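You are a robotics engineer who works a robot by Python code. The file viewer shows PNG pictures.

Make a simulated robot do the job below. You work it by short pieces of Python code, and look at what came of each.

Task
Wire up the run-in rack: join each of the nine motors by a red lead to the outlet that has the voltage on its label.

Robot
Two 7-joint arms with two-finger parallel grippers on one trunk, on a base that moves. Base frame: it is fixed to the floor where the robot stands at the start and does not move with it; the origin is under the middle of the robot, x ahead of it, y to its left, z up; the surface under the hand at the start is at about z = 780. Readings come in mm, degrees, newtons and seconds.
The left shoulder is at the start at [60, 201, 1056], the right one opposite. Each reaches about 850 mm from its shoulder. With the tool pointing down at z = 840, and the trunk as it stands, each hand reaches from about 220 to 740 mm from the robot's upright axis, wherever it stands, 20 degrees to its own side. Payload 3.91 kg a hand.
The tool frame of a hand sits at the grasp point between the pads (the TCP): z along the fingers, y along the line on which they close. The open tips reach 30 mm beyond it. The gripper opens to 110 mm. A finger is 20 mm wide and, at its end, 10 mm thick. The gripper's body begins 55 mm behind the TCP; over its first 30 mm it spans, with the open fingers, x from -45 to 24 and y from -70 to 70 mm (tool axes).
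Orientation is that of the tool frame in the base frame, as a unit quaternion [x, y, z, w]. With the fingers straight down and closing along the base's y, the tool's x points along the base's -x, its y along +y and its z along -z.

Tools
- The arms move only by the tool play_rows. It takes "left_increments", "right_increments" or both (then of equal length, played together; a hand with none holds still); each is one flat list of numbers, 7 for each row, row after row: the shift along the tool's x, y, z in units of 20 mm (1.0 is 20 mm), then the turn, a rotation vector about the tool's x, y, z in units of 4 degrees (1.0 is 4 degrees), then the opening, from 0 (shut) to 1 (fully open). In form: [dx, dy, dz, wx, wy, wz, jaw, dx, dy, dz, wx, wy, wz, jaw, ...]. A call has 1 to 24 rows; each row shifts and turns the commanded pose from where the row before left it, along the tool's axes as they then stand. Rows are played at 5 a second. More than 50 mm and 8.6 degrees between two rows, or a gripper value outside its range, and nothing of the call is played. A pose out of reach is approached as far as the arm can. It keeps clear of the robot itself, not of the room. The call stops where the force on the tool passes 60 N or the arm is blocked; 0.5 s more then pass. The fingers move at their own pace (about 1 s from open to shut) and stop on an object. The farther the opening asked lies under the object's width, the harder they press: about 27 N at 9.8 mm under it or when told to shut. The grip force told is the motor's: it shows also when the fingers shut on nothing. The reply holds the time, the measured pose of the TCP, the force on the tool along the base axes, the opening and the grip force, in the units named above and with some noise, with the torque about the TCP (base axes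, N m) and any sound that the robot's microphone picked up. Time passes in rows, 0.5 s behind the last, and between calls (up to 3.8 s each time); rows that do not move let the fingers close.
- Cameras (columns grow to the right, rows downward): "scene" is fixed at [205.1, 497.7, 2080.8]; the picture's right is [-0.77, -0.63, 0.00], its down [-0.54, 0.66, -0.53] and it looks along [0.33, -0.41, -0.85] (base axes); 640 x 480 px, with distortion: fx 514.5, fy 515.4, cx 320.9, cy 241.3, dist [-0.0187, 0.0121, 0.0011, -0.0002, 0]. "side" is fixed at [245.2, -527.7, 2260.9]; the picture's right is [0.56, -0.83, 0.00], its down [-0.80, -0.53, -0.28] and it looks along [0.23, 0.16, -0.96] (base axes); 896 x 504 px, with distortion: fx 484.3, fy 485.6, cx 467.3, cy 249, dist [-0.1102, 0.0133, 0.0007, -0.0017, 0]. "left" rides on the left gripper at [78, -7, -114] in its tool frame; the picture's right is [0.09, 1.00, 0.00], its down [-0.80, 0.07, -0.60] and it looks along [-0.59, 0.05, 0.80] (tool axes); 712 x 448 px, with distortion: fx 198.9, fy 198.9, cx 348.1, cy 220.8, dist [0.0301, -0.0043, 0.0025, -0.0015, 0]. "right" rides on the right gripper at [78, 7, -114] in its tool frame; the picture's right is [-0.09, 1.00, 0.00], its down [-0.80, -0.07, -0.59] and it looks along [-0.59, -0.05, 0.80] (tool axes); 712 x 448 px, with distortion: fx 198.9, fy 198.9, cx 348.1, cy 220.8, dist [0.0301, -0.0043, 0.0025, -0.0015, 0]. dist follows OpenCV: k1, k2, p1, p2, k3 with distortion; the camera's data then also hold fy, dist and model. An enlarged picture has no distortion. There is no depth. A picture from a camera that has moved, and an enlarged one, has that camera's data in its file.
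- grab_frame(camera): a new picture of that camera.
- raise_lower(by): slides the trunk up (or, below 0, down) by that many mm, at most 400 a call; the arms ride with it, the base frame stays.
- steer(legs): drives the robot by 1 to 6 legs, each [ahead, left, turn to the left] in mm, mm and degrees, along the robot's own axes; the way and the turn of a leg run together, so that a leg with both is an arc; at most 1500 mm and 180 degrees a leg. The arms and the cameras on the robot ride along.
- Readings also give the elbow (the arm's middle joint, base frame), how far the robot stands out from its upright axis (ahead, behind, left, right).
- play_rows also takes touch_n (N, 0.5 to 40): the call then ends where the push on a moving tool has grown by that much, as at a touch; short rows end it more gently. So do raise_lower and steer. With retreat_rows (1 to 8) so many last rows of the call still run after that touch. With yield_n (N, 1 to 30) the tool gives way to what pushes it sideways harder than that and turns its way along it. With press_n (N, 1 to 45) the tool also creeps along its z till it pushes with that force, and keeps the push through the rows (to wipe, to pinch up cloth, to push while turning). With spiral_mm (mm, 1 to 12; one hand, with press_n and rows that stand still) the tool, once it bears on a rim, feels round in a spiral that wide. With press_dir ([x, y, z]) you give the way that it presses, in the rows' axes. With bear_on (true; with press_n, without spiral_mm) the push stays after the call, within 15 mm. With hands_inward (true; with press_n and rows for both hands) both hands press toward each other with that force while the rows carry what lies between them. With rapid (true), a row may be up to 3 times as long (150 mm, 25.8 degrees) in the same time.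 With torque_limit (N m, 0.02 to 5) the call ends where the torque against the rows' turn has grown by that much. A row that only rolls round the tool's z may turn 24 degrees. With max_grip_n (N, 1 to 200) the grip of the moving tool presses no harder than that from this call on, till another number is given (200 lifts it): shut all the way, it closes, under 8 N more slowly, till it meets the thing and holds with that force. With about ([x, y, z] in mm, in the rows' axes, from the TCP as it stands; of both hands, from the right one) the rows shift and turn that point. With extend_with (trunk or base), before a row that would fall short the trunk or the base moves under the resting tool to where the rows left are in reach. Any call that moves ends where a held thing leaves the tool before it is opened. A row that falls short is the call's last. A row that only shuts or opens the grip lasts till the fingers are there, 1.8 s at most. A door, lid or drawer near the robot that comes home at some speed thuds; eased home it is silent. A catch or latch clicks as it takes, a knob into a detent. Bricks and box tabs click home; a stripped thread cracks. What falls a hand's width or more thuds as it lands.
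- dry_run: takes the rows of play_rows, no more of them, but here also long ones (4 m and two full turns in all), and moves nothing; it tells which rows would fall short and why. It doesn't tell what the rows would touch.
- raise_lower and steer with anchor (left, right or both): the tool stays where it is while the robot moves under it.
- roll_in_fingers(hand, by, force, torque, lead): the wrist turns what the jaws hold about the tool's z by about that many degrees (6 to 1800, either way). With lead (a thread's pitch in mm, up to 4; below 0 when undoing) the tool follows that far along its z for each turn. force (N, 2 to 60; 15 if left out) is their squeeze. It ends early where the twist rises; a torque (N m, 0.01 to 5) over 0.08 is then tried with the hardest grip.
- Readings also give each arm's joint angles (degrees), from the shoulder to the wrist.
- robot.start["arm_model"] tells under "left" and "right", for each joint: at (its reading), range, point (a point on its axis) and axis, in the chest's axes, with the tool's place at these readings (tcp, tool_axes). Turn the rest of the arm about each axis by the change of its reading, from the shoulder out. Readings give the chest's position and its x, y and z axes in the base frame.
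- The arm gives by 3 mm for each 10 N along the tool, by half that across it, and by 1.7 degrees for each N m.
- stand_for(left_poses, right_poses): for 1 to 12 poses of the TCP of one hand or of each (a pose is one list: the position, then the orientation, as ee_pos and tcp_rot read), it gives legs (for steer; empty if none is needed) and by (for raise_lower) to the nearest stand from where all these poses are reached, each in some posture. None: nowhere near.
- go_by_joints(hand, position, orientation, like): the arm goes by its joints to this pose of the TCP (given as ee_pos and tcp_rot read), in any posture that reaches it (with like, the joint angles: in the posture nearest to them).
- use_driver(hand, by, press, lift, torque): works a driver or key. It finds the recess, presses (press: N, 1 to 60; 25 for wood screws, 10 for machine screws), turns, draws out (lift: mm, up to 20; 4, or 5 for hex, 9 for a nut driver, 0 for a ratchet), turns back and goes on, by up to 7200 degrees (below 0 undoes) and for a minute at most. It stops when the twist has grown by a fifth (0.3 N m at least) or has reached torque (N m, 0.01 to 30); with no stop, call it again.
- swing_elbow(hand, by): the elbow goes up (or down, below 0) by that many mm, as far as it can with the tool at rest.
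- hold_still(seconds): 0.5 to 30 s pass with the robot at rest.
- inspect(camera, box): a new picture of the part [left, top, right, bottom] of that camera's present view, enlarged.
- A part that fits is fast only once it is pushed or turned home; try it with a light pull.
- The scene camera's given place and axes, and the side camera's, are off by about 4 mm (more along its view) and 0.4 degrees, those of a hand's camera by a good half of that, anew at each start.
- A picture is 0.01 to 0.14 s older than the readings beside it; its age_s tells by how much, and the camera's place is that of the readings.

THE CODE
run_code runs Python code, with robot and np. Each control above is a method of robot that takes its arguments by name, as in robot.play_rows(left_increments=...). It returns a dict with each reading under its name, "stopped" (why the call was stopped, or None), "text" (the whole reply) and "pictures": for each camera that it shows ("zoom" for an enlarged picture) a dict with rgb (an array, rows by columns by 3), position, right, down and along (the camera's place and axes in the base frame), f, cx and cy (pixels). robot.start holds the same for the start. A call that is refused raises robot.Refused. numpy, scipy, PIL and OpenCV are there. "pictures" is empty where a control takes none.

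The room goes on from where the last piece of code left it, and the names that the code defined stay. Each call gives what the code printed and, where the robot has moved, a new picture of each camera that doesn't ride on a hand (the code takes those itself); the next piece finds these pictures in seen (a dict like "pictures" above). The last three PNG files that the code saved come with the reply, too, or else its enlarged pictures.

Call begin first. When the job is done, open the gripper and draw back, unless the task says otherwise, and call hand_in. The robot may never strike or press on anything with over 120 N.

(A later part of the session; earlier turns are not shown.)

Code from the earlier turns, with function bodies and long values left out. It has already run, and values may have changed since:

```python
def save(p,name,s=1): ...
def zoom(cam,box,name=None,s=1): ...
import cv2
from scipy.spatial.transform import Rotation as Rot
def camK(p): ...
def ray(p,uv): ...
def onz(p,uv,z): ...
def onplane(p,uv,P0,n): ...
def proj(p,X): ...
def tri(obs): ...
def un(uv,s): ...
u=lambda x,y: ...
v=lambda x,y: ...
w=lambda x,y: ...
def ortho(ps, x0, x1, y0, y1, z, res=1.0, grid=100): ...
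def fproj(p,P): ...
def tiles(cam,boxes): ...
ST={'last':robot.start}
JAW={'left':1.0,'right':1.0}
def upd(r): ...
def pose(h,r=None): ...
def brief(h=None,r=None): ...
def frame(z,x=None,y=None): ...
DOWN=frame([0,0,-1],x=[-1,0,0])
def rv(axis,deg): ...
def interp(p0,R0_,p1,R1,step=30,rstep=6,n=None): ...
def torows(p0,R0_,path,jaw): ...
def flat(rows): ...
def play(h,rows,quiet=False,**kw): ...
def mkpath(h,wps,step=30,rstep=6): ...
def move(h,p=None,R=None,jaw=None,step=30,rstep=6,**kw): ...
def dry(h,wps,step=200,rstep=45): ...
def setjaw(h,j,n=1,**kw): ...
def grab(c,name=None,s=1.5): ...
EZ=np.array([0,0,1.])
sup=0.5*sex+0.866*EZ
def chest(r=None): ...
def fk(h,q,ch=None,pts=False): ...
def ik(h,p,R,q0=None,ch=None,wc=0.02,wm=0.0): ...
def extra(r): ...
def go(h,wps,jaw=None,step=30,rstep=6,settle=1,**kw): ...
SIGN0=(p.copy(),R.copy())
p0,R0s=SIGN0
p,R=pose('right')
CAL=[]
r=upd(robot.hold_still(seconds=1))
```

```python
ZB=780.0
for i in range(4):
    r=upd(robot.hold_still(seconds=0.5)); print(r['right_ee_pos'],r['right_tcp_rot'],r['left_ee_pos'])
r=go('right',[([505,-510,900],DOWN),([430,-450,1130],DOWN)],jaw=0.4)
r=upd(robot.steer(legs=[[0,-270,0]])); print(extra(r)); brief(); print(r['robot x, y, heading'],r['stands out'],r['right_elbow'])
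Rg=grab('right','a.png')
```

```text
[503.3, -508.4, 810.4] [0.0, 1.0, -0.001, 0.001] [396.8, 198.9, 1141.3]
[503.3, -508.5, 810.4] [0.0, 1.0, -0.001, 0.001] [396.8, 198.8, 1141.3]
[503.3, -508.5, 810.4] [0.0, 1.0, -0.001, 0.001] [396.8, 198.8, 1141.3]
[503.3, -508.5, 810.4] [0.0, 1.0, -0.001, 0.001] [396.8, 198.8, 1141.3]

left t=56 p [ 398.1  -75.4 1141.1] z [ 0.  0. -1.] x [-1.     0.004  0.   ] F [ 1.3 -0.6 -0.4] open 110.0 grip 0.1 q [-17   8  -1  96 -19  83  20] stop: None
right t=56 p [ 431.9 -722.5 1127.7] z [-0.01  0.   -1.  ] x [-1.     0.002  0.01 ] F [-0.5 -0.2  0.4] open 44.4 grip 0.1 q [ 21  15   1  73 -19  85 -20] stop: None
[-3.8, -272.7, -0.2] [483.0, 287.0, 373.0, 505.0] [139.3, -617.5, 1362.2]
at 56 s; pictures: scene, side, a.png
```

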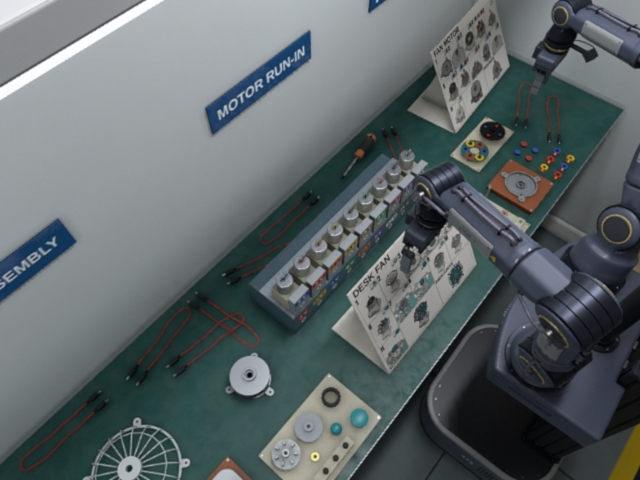

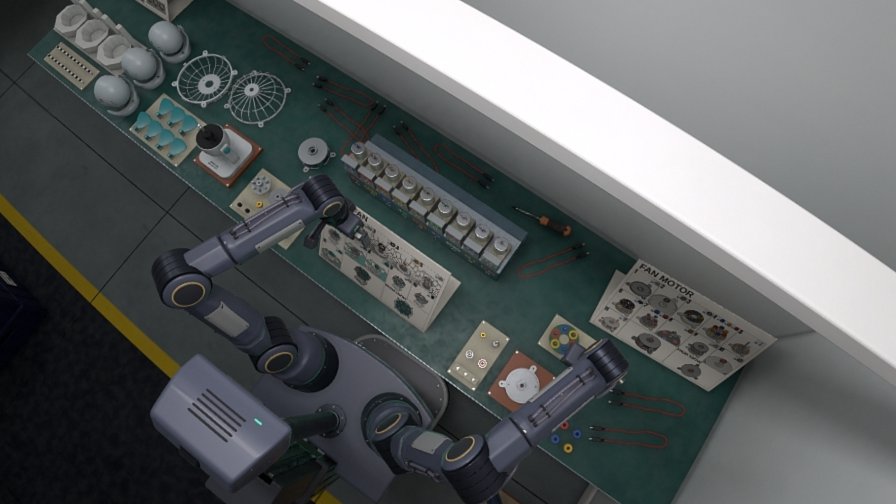

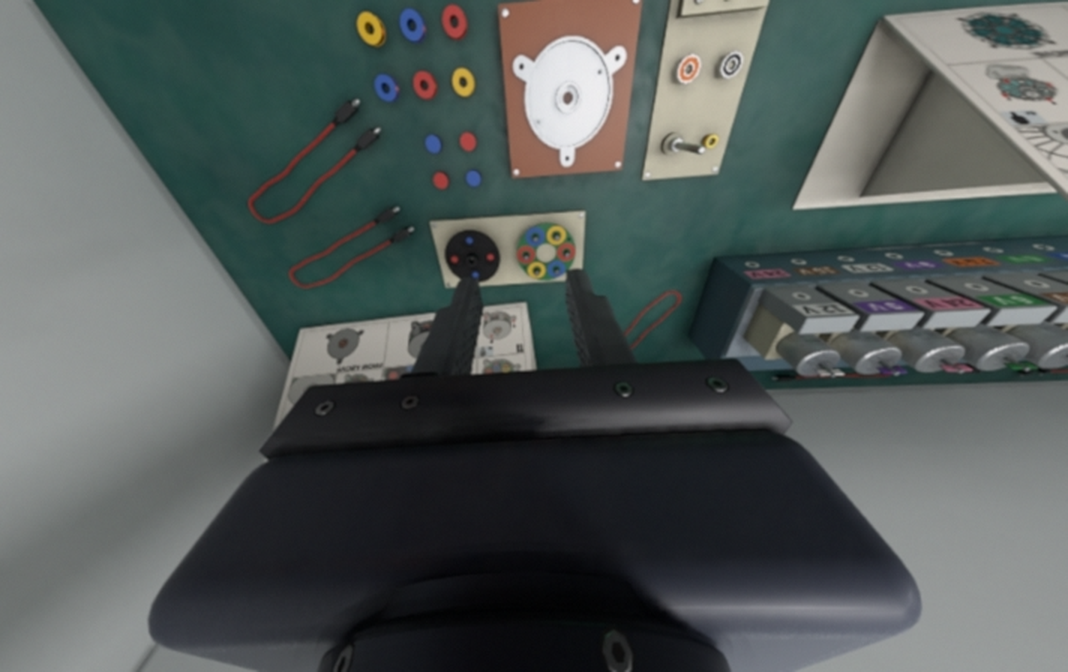

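```python
for uv in [(358,101),(336,122),(380,130),(357,149),(398,208),(375,221),(413,229),(390,240)]: print(onz(Rg,u(*uv),786))
def gframe(d,th,flip=False):
    d=np.array([d[0],d[1],0.]);d/=np.linalg.norm(d);t=np.radians(th)
    z=np.sin(t)*d-np.cos(t)*EZ; x=-np.cos(t)*d-np.sin(t)*EZ
    return frame(z,x=-x if flip else x)
def dirv(deg): return np.array([np.cos(np.radians(deg)),np.sin(np.radians(deg)),0])
for th in (0,15,30):
    R=gframe(dirv(115),th); print(th,ik('right',np.array([330,-925,785])-R[:,2]*28,R,q0=[30,40,0,70,-20,60,-140],wm=1))
Rh=gframe(dirv(115),0)
wps=[([380,-880,1000],gframe(dirv(60),0)),([335,-905,880],Rh)]
t=dry('right',wps); print(t)
if 'every row is in reach' in t:
    go('right',wps,jaw=0.3); brief('right'); print(ST['last']['right_elbow'])
    Rg2=grab('right','a.png'); zg=zoom('right',[280,60,420,220],'b.png',1.5)
```

```text
[ 327.9 -909.6  786. ]
[ 345.4 -945.1  786. ]
[ 357.6 -894.5  786. ]
[ 374.8 -931.7  786. ]
[ 449.6 -904.1  786. ]
[ 464.5 -943.9  786. ]
[ 480.7 -892.   786. ]
[ 494.  -932.1  786. ]
0 (array([  73.8,   46.8,   28. ,   71.3,  -39.4,   53.7, -151.2]), np.float64(0.04669782854806932), np.float64(20.756105901547897))
15 (array([  71.4,   57.1,   31.5,   50.2,  -35.8,   78. , -159.4]), np.float64(0.013243292800933717), np.float64(12.623531013578088))
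30 (array([  62.5,   75. ,   31.1,   11.4,  -36.6,  108. , -170.9]), np.float64(0.11348350295647716), np.float64(1.1416872208750135))
every row is in reach
right t=60 p [ 334.8 -906.8  881.5] z [-0.003  0.002 -1.   ] x [ 0.421 -0.907 -0.003] F [-0.1  0.7 -0.5] open 33.3 grip 0.0 q [  62   35   12   76  -23   55 -158] stop: None
[146.7, -731.3, 1266.8]
at 60 s; pictures: scene, side, a.png, b.png
```

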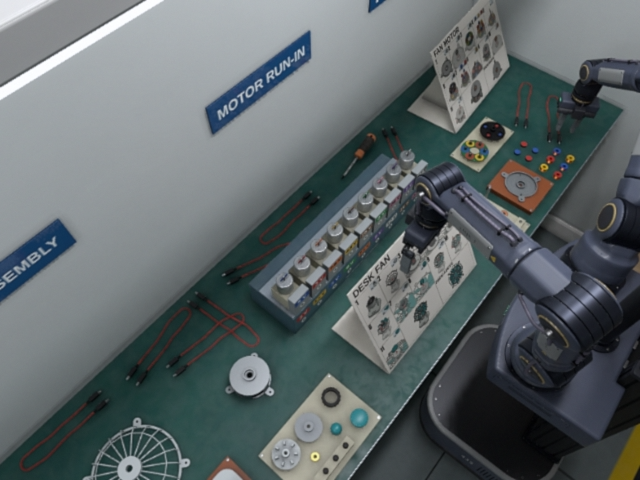

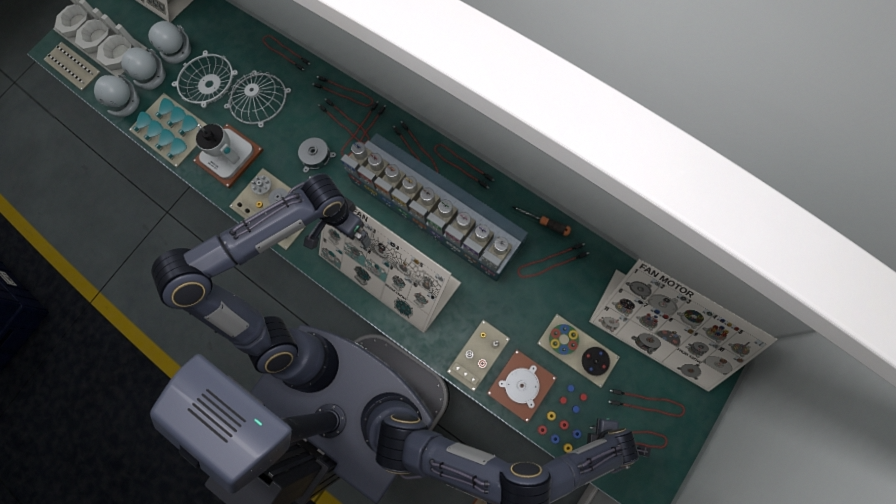

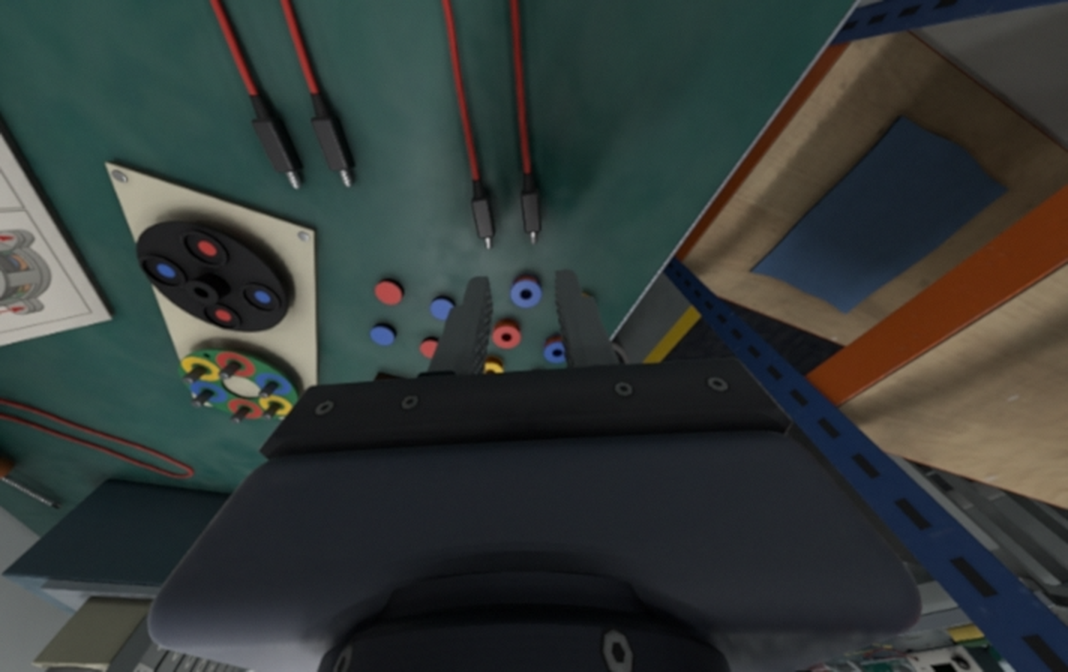

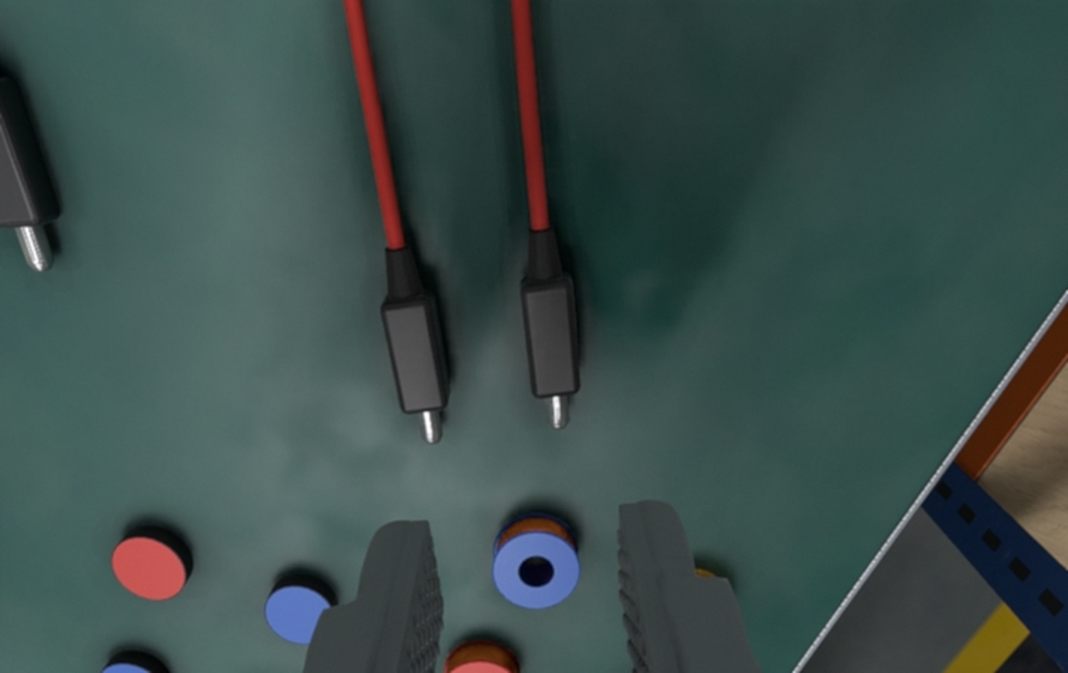

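```python
zg1=zoom('right',[315,110,375,170],'a.png',1.5)
zg2=zoom('right',[160,55,245,135],'b.png',1.5)
for nm,uv,z in [('tip',(560,429),785),('FL',(534,397),790),('FR',(580,393),790),('BL',(521,285),790),('BR',(573,281),790),('cable',(541,230),785)]: print(nm,onz(zg,u(*uv),z))
print(tri([(zg,u(560,427)),(Rg,u(358,101))]),tri([(zg,u(432,441)),(Rg,u(380,130))]))
```

```text
tip [ 325.8 -909.5  785. ]
FL [ 335.4 -916.4  790. ]
FR [ 325.3 -921.1  790. ]
BL [ 346.9 -939.1  790. ]
BR [ 336.2 -943.8  790. ]
cable [ 346.1 -950.3  785. ]
(array([ 326.9, -910. ,  785.3]), array([0.9, 0.9])) (array([ 356.5, -895.2,  784.4]), array([1.1, 1.1]))
at 60 s; pictures: a.png, b.png
```

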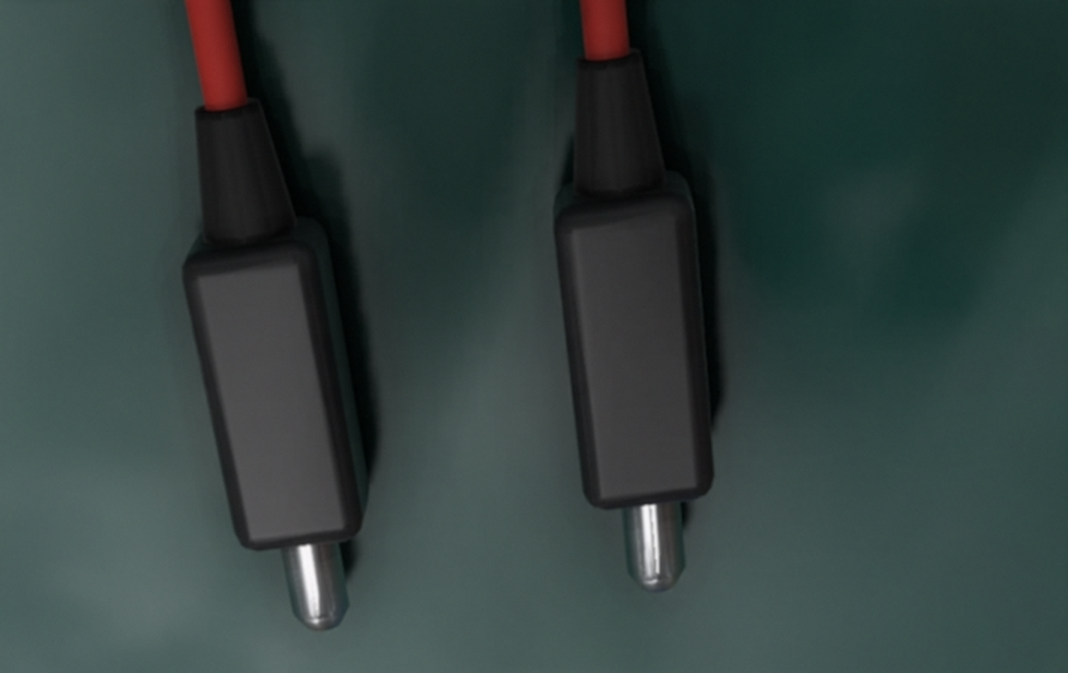

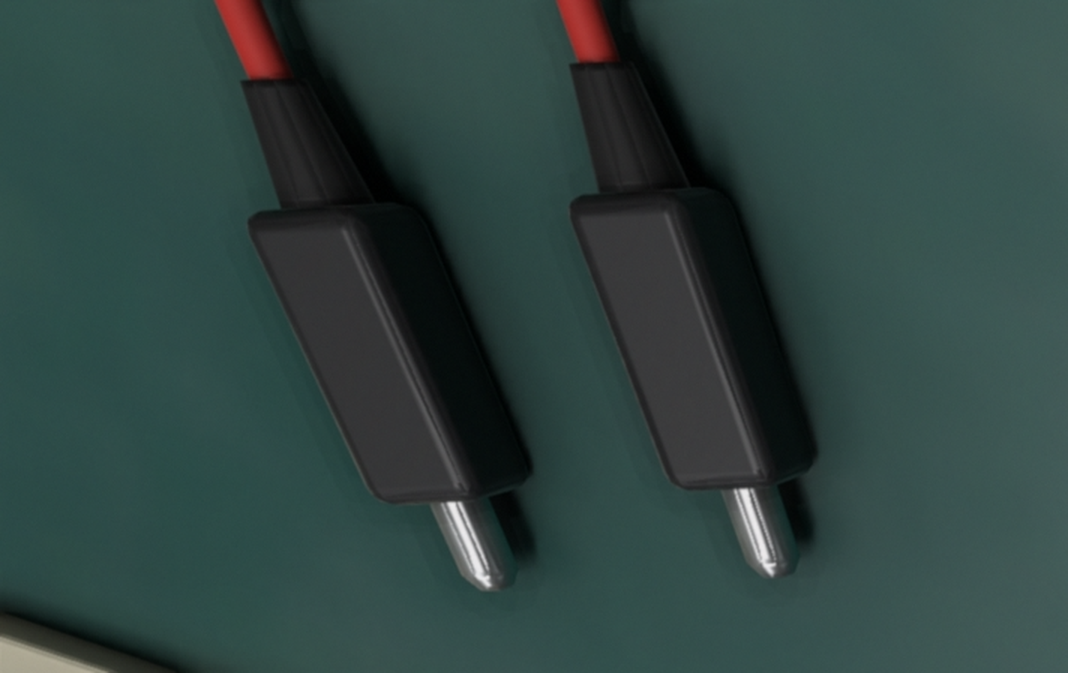

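```python
from scipy.optimize import minimize
from scipy.ndimage import map_coordinates, gaussian_filter
for nm,uv,z in [('tip',(657,590),785.5),('FL',(587,508),791),('FR',(712,500),791),('BL',(556,209),791),('BR',(692,198),791),('cable',(606,58),785.5)]: print(nm,onz(zg1,u(*uv),z))
PW=11.0;PL=25.0;PIN=11.0;REL=10.0
def plugwire(c,R):
    # c: body centre, R: columns = along (to tip), side, up
    h=PW/2;L=PL/2
    segs=[]
    for s in (-h,h):
        for t in (-h,h): segs.append(((-L,s,t),(L,s,t)))
        for x in (-L,L): segs.append(((x,s,-h),(x,s,h))); segs.append(((x,-h,s),(x,h,s)))
    segs+=[((L,0,0),(L+PIN,0,0)),((-L,0,0),(-L-REL,0,0))]
    return [(c+R@np.array(a),c+R@np.array(b)) for a,b in segs]
def drawsegs(p,segs,col=(255,255,0),im=None):
    im=np.ascontiguousarray(p['rgb']).copy() if im is None else im
    for a,b in segs:
        uv=fproj(p,np.array([a,b])); cv2.line(im,tuple((uv[0]*16).astype(int).tolist()),tuple((uv[1]*16).astype(int).tolist()),col,1,cv2.LINE_AA,4)
    return im
def yawR(deg): return rv([0,0,1],deg)
def neutral(p,s=0.8):
    f=gaussian_filter(p['rgb'].astype(float),(s,s,0))
    g=(f[...,1]-f[...,0])/(f[...,1]+f[...,0]+12)
    return np.where(g>0,1/(1+np.exp((g-0.085)/0.015)),1/(1+np.exp((-g-0.2)/0.04))), 1/(1+np.exp((g+0.2)/0.04))
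def tmpl():
    h=PW/2;L=PL/2
    pos=[(x,y,h) for x in np.linspace(-L+.7,L-.7,13) for y in np.linspace(-h+.7,h-.7,7)]
    pos+=[(x,y,0) for x in np.linspace(L+2,L+PIN-1.2,8) for y in (-1.5,0,1.5)]
    pos+=[(x,y,0) for x in np.linspace(-L-REL+.8,-L-1,8) for y in (-2,0,2)]
    neg=[(x,s*y,h) for x in np.linspace(-L,L,13) for y in (h+.7,h+1.7) for s in (-1,1)]
    neg+=[(x,s*y,0) for x in np.linspace(L+4,L+PIN,6) for y in (3.5,5) for s in (-1,1)]
    neg+=[(x,y,0) for x in (L+PIN+.8,L+PIN+2) for y in (-2,-1,0,1,2)]
    neg+=[(x,s*y,h) for x in (L+.8,L+1.8) for y in (4,5) for s in (-1,1)]
    red=[(x,y,0) for x in (-L-REL-1,-L-REL-2,-L-REL-3) for y in (-1,0,1)]
    return np.array(pos),np.array(neg),np.array(red)
def fitplug(p,c0,yaw0,z=None,rng=8,arng=12):
    z=ZB+PW/2 if z is None else z
    N,Rd_=neutral(p); pos,neg,red=tmpl(); allp=np.r_[pos,neg,red]; a,b=len(pos),len(pos)+len(neg)
    def sc(x):
        uv=fproj(p,allp@yawR(x[2]).T+[x[0],x[1],z]); co=[uv[:,1],uv[:,0]]
        n=map_coordinates(N,co,order=1); r_=map_coordinates(Rd_,co,order=1)
        return -(n[:a].mean()-n[a:b].mean()+0.2*r_[b:].mean())
    G=[(c0[0]+dx,c0[1]+dy,yaw0+da) for dx in np.arange(-rng,rng+.1,2) for dy in np.arange(-rng,rng+.1,2) for da in np.arange(-arng,arng+.1,6)]
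    s=[sc(g) for g in G]; x0=np.array(G[int(np.argmin(s))])
    o=minimize(sc,x0,method='Nelder-Mead',options=dict(initial_simplex=np.r_[[x0],x0+np.diag([1,1,3])],xatol=.03,fatol=1e-4))
    return np.array([o.x[0],o.x[1],z]),o.x[2],-o.fun
im=None
for c0 in [(336,-930),(365,-915)]:
    c,yw,s=fitplug(zg1,c0,115); print(c,yw,s); im=drawsegs(zg1,plugwire(c,yawR(yw)),im=im)
save(im,'a.png',1.2); im=None
for c0 in [(458,-925),(488,-913)]:
    c,yw,s=fitplug(zg2,c0,110); print(c,yw,s); im=drawsegs(zg2,plugwire(c,yawR(yw)),im=im)
save(im,'b.png',1.2)
```

```text
tip [ 326.  -909.5  785.5]
FL [ 335.7 -916.2  791. ]
FR [ 325.3 -920.8  791. ]
BL [ 346.9 -939.   791. ]
BR [ 336.4 -943.7  791. ]
cable [ 346.5 -950.4  785.5]
[ 336.3 -930.2  785.5] 117.40341835194894 0.7222994898557443
[ 365.2 -915.8  785.5] 115.97100174236247 0.8495798995238057
[ 457.7 -925.5  785.5] 111.26282024140431 1.1045938170125789
[ 487.7 -913.1  785.5] 110.90236811969055 1.0332193498314397
at 60 s; pictures: a.png, b.png
```

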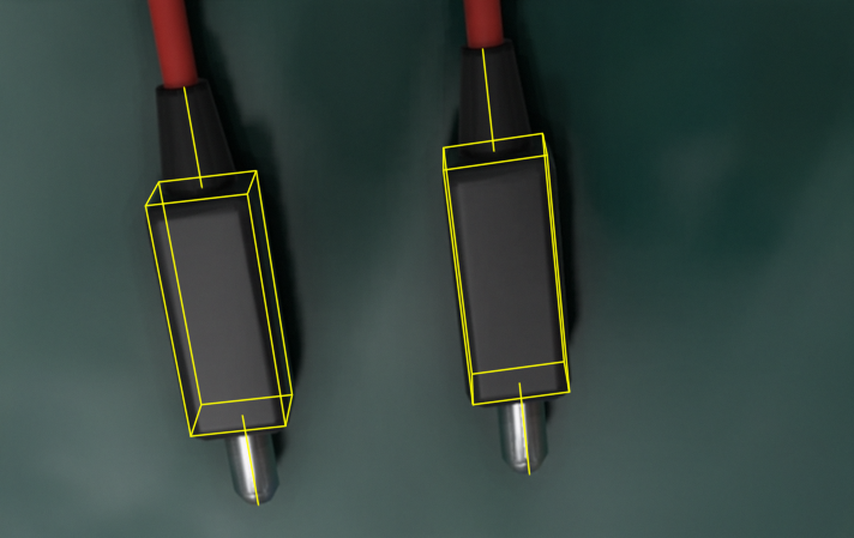

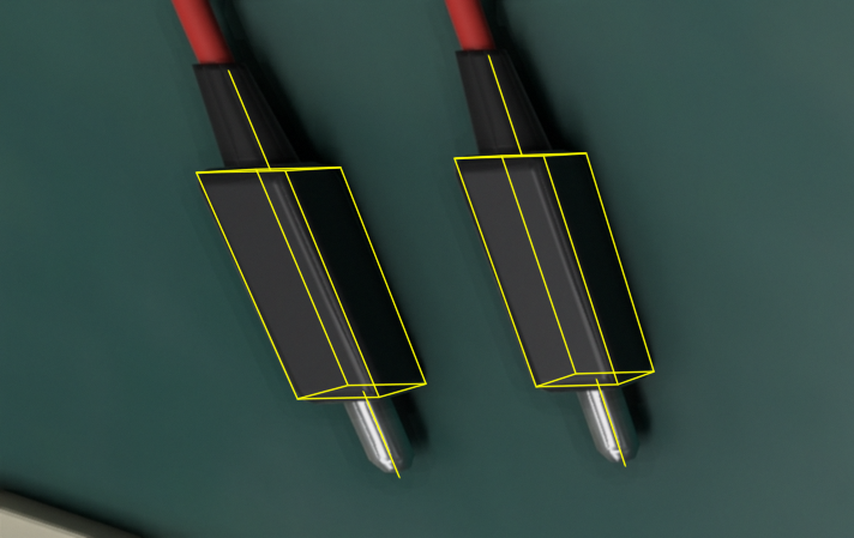

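```python
PW=11.5;PL=25.5;PIN=10.2;REL=10.0
def perr(h,p,R):
    pp,RR=pose(h); return np.linalg.norm(pp-p),np.degrees(Rot.from_matrix(RR.T@R).magnitude())
def exact(h,p,R,tol=0.6,atol=0.35,n=3,**kw):
    p=np.array(p,float); r=None
    for i in range(n):
        e,a=perr(h,p,R)
        if e<tol and a<atol: break
        r=move(h,p,R,settle=2,**kw)
        if r['stopped']: break
    return r
c=np.array([336.2,-930.0,785.7]); Rh=gframe(dirv(116.5),0)
move('right',[c[0],c[1],840],Rh,jaw=26/110); exact('right',[c[0],c[1],832],Rh); brief('right')
r=move('right',[c[0],c[1],811.5],Rh,touch_n=3,step=4); brief('right')
r=setjaw('right',0.0); brief('right')
zoom('right',[300,130,400,250],'a.png',1.0)
r=move('right',[c[0],c[1],860],Rh,step=12); brief('right')
grab('right','b.png',1.2);
```

```text
right t=64 p [ 335.9 -930.5  833.2] z [-0.    -0.004 -1.   ] x [ 0.449 -0.894  0.004] F [ 0.5  0.4 -0.1] open 26.1 grip 0.0 q [  64   43   11   70  -24   52 -161] stop: None
right t=65 p [ 337.1 -928.4  810.9] z [-0.002 -0.003 -1.   ] x [ 0.441 -0.898  0.002] F [ 0.1 -0.3 -0.5] open 26.1 grip 0.2 q [  64   45   11   70  -24   50 -161] stop: None
right t=66 p [ 336.2 -931.2  810.4] z [ 0.004  0.002 -1.   ] x [ 0.441 -0.898 -0.   ] F [ 0.2 -0.2  0.7] open 10.9 grip 26.7 q [  64   45   11   70  -24   51 -161] stop: None
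right t=67 p [ 337.2 -929.   861. ] z [-0.001  0.003 -1.   ] x [ 0.447 -0.894 -0.003] F [ 0.   0.4 -0.1] open 10.8 grip 27.5 q [  64   40   12   71  -23   55 -162] stop: None
at 67 s; pictures: scene, side, a.png, b.png
```

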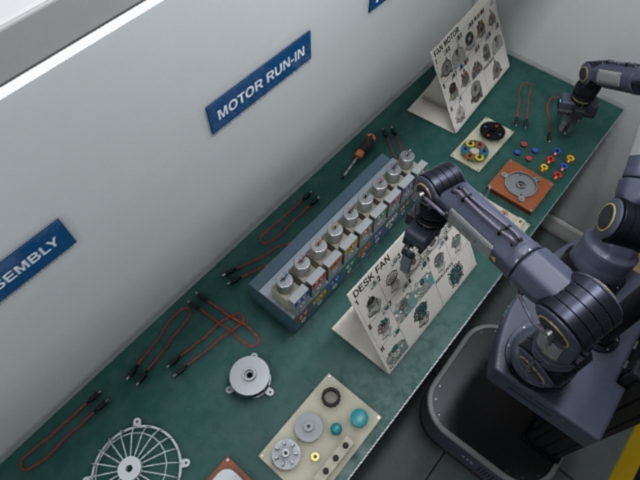

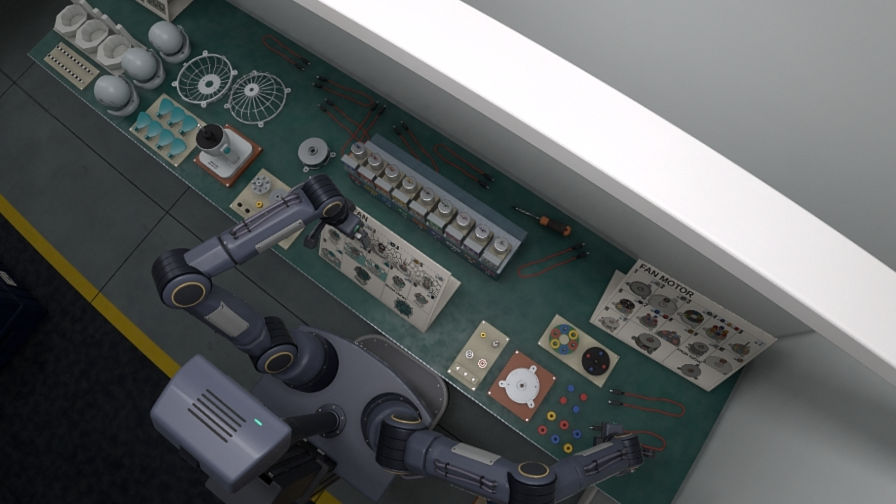

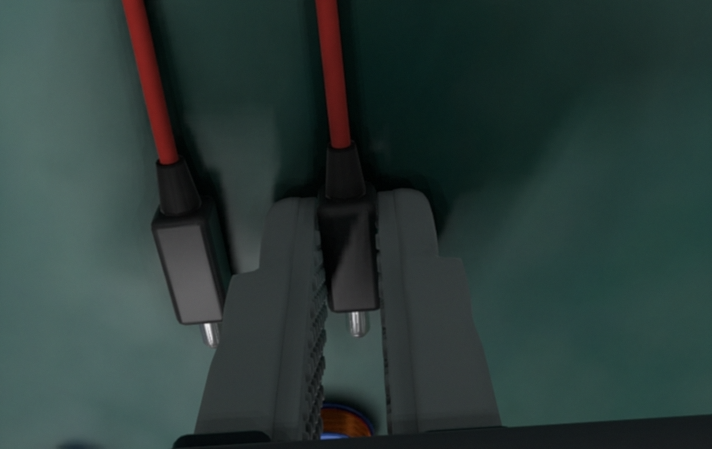

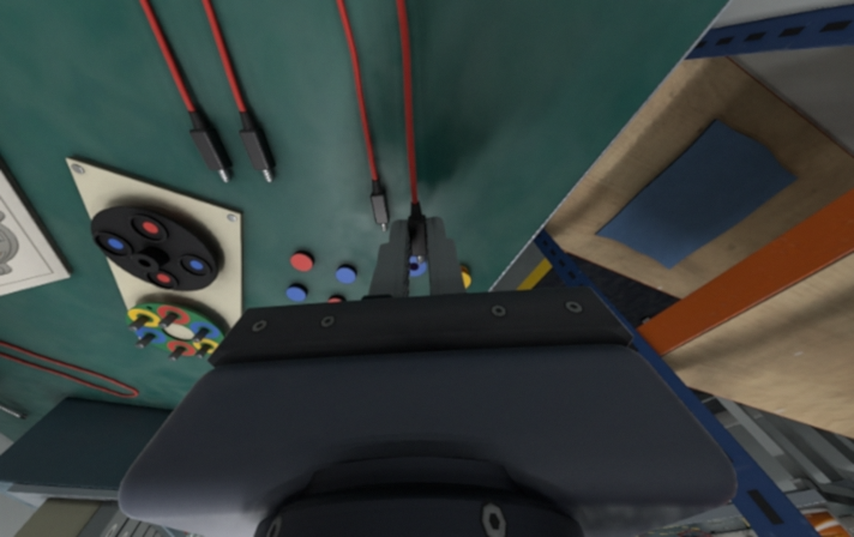

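```python
wps=[([370,-950,1000],gframe(dirv(95),0)),([385,-960,1130],gframe(dirv(50),10))]
t=dry('right',wps); print(t)
if 'every row is in reach' in t:
    go('right',wps,step=20); brief('right'); print(ST['last']['right_elbow'])
    grab('right','a.png',1.2); zoom('scene',[480,20,640,180],'b.png',1.2); zoom('side',[570,360,730,500],'c.png',1)
```

```text
every row is in reach
right t=72 p [ 383.7 -959.1 1131.6] z [ 0.107  0.129 -0.986] x [-0.63  -0.758 -0.168] F [0.5 0.  0.4] open 10.8 grip 27.0 q [  52   47    6    3   -9  116 -105] stop: None
[209.7, -735.5, 1214.5]
at 73 s; pictures: scene, side, a.png, b.png, c.png
```

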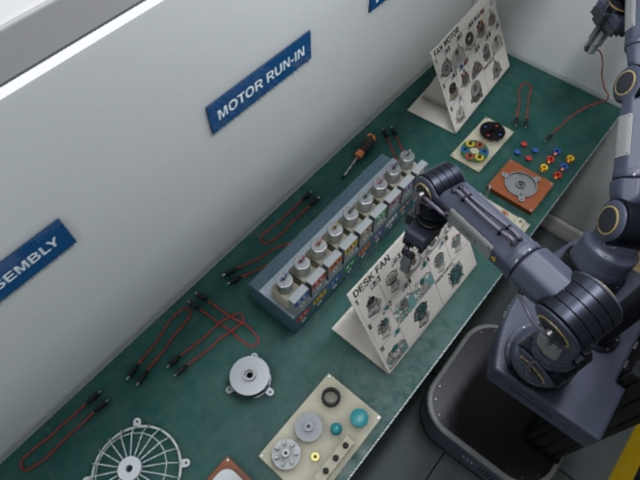

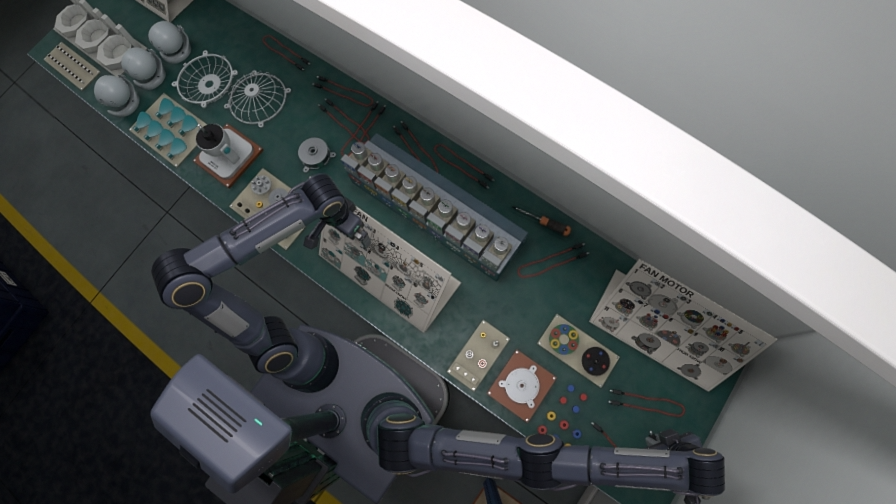

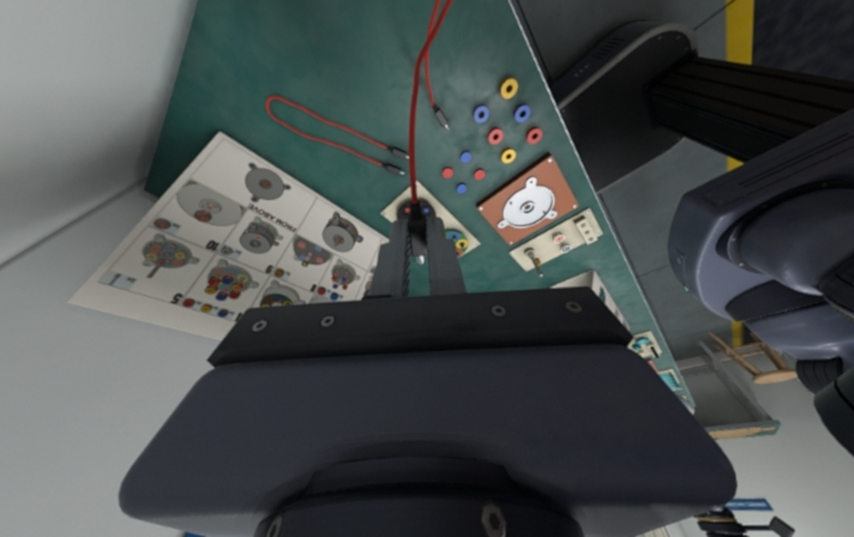

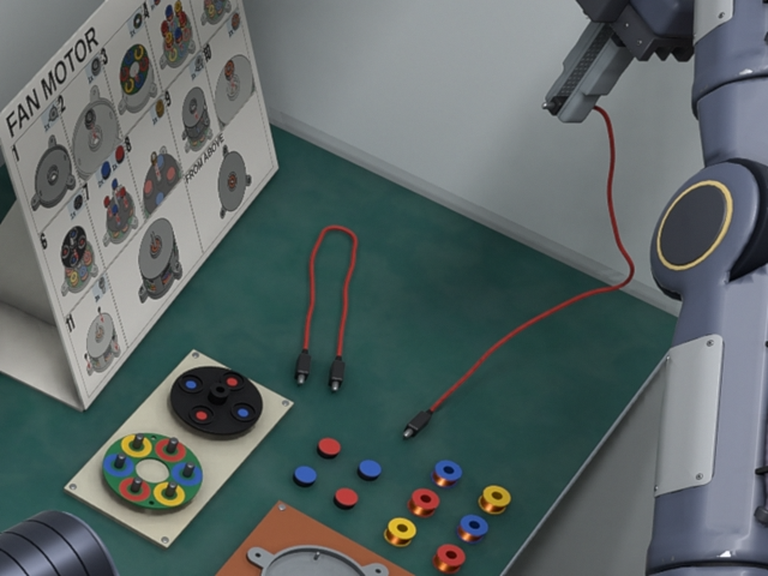

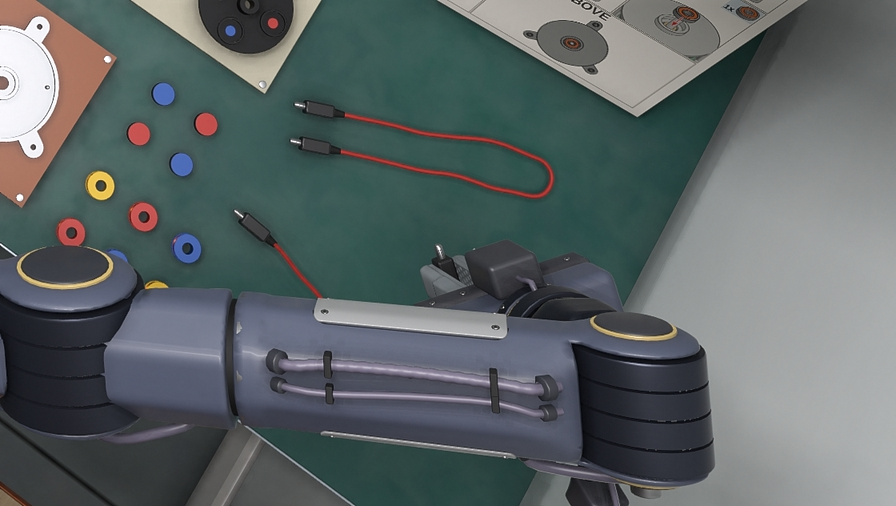

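```python
def chk(h,wps,ch=None,q=None,verbose=True):
    p0,R0_,path=mkpath(h,wps,60,15); q=np.array(ST['last'][h+'_joint angles'],float) if q is None else q; worst=(999,None)
    for i,(p,R) in enumerate(path):
        q,e,m=ik(h,p,R,q0=q,ch=ch,wm=0.3)
        m=m if e<1 else -e
        if m<worst[0]: worst=(m,i,np.round(q))
    if verbose: print('margin %.0f at %d/%d'%(worst[0],worst[1],len(path)),worst[2],'end',np.round(q))
    return worst[0]
def sgo(h,wps,**kw):
    t=dry(h,wps)
    if 'every row is in reach' not in t: raise RuntimeError(t)
    return go(h,wps,**kw)
wps=[([385,-955,1150],gframe(dirv(10),25)),([395,-950,1250],gframe(dirv(-20),55)),([410,-940,1360],gframe(dirv(-25),75))]
chk('right',wps)
sgo('right',wps,step=15,rstep=4); brief('right'); print(ST['last']['right_elbow'])
grab('right','a.png',1.2); zoom('scene',[440,0,640,180],'b.png',1.2); zoom('side',[560,340,780,500],'c.png',1)
```

```text
margin 9 at 0/8 [ 55.  40.   8.  18.  -3. 106. -91.] end [ 65.   1.  11.  67.  45.  38. -59.]
right t=80 p [ 411.  -938.8 1358.5] z [ 0.873 -0.413 -0.259] x [-0.234  0.111 -0.966] F [ 0.8  0.4 -1. ] open 10.8 grip 26.7 q [ 67   0  13  68  45  37 -60] stop: None
[59.5, -593.4, 1385.0]
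at 81 s; pictures: scene, side, a.png, b.png, c.png
```

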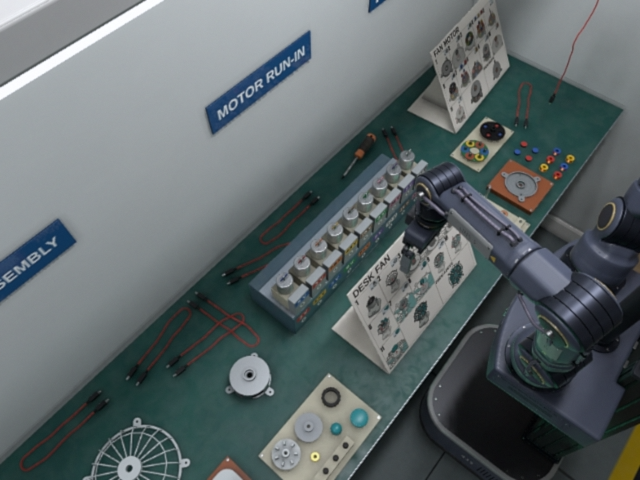

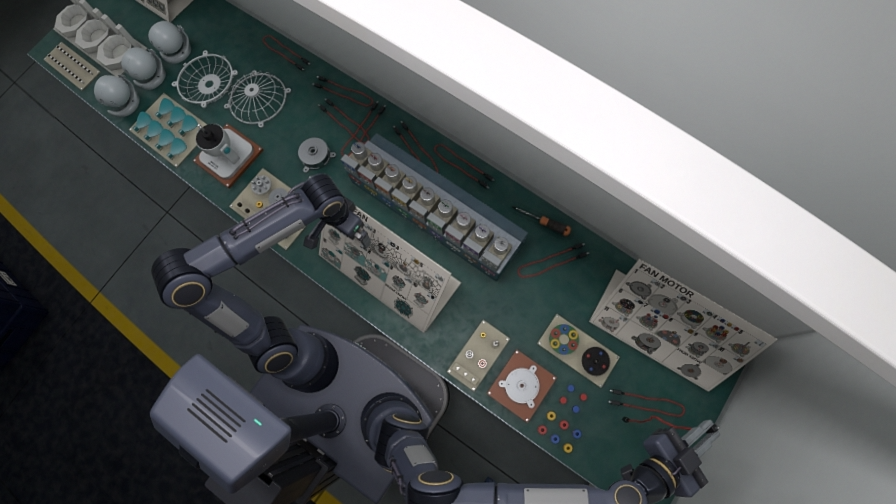

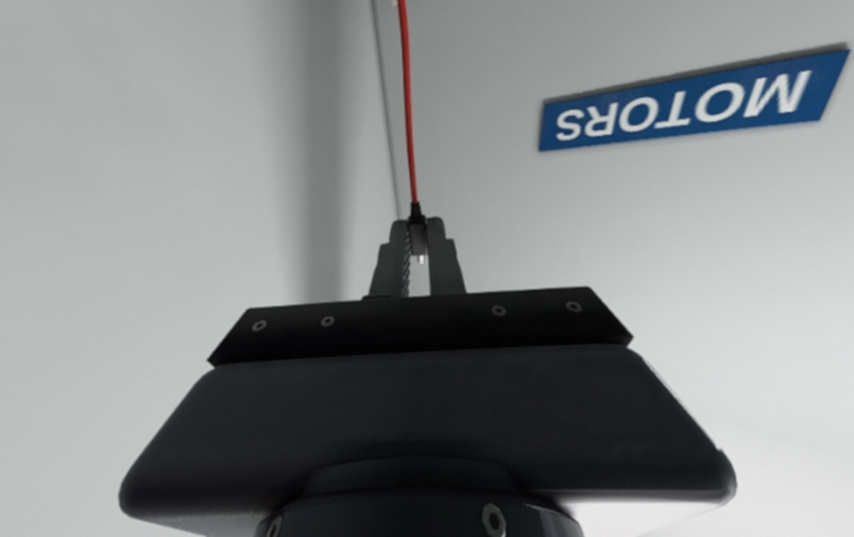

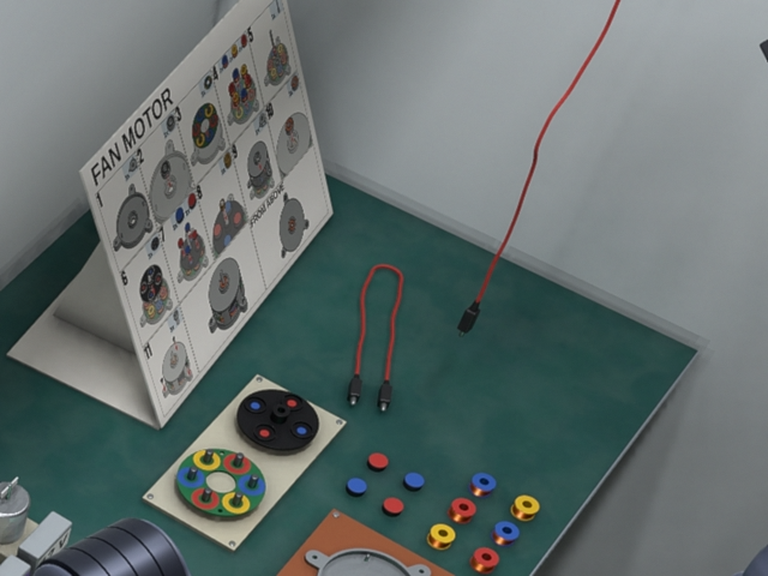

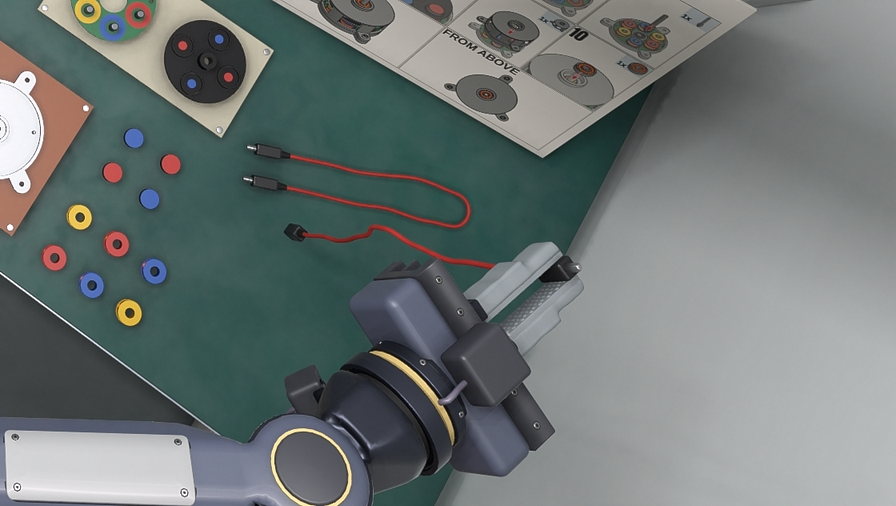

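```python
G=lambda yaw,th: gframe(dirv(yaw),th)
wps=[([520,-800,1360],G(-20,75)),([590,-670,1360],G(-10,72)),([690,-655,1345],G(0,70)),([690,-655,1260],G(0,65))]
wps2=[([640,-620,1160],G(20,50)),([565,-575,1030],G(50,25)),([495,-520,915],G(80,5)),([470,-430,830],G(95,0))]
chk('right',wps+wps2); print(dry('right',wps+wps2))
sgo('right',wps,step=16,rstep=4); brief('right')
zoom('scene',[370,60,560,250],'a.png',1.2)
sgo('right',wps2,step=14,rstep=4); brief('right')
grab('right','b.png',1.2); zoom('scene',[370,90,560,250],'c.png',1.2);
```

```text
margin 48 at 7/21 [ 26.  28.  39.  50. -35.  37.  -4.] end [ 20.  55.  34. 101. -65.  54. -42.]
every row is in reach
right t=90 p [ 688.7 -653.6 1261.7] z [ 0.909  0.    -0.417] x [-0.417  0.    -0.909] F [-0.4 -0.5 -0.7] open 10.8 grip 27.1 q [ 34  28  43  64 -42  30   3] stop: None
right t=100 p [ 470.3 -432.   831.1] z [-0.004 -0.002 -1.   ] x [ 0.09  -0.996  0.001] F [-0.3  0.2  0.4] open 10.8 grip 27.3 q [ 24  56  40 101 -69  58 -41] stop: None
at 100 s; pictures: scene, side, a.png, b.png, c.png
```

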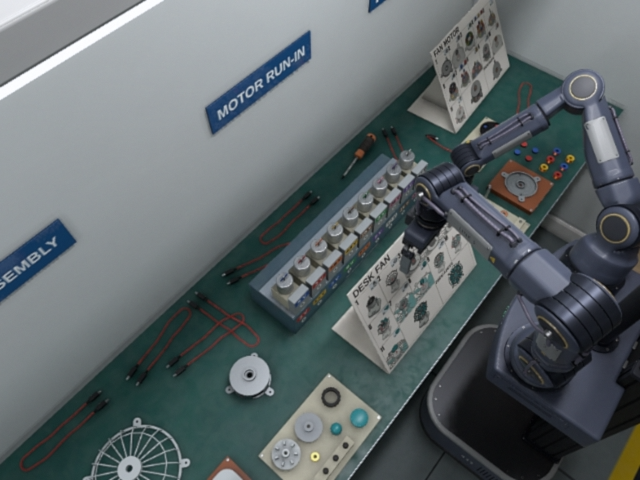

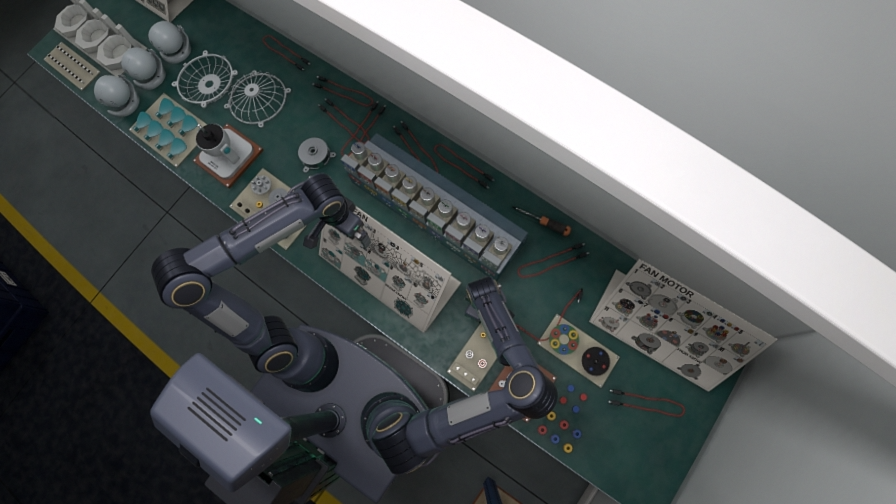

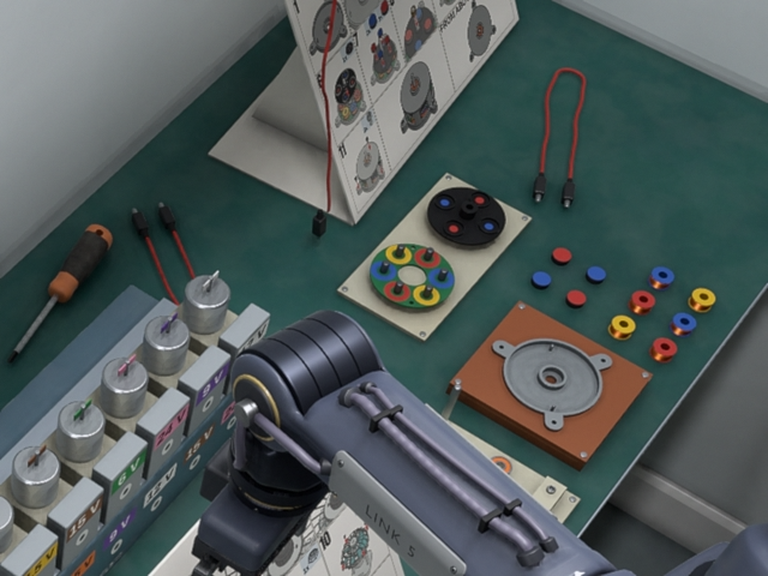

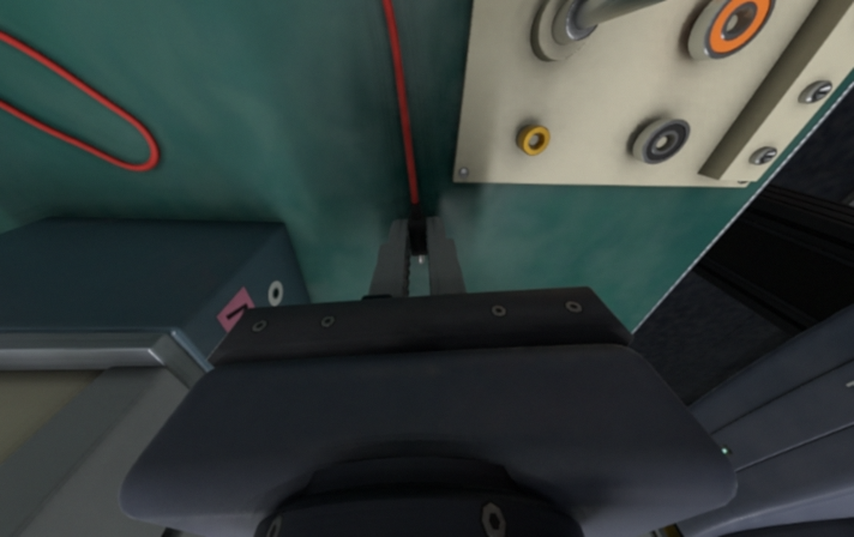

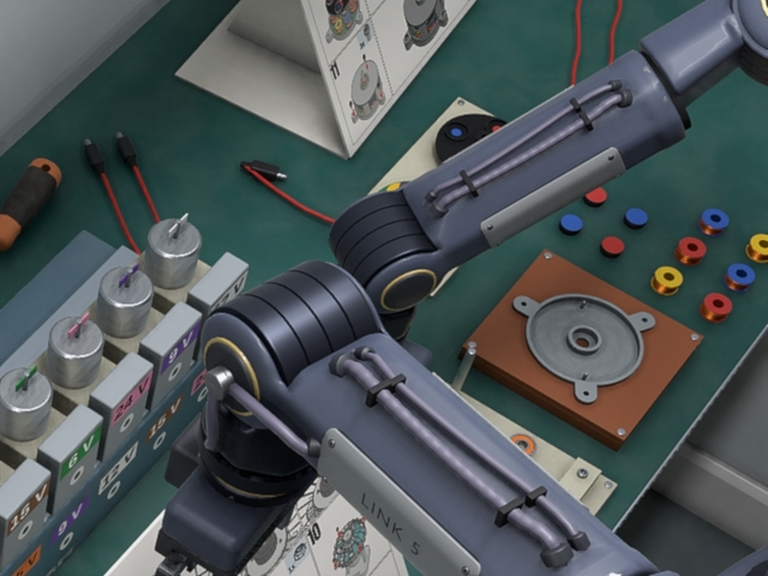

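```python
r=move('right',[475,-425,812],G(95,0),touch_n=3,step=5)
setjaw('right',0.25); 
sgo('right',[([480,-440,900],G(95,0)),([490,-560,1020],G(100,0))],step=25); grab('right','a.png',1.2)
sgo('right',[([470,-880,980],G(110,0)),([462,-915,870],G(111,0))]); brief('right')
zg=zoom('right',[290,100,400,200])
c,yw,s=fitplug(zg,(458,-925),111,rng=6,arng=6); print(c,yw,s); save(drawsegs(zg,plugwire(c,yawR(yw))),'b.png')
zoom('side',[440,230,620,380],'c.png');
```

```text
right t=108 p [ 462.9 -915.5  871.3] z [-0.004  0.001 -1.   ] x [ 0.357 -0.934 -0.002] F [ 0.3  0.2 -0.8] open 28.1 grip 0.1 q [  63   59   49   46  -58   78 -138] stop: None
[ 453.4 -925.9  785.8] 119.69745309456589 0.30220276192448553
at 108 s; pictures: scene, side, a.png, b.png, c.png
```

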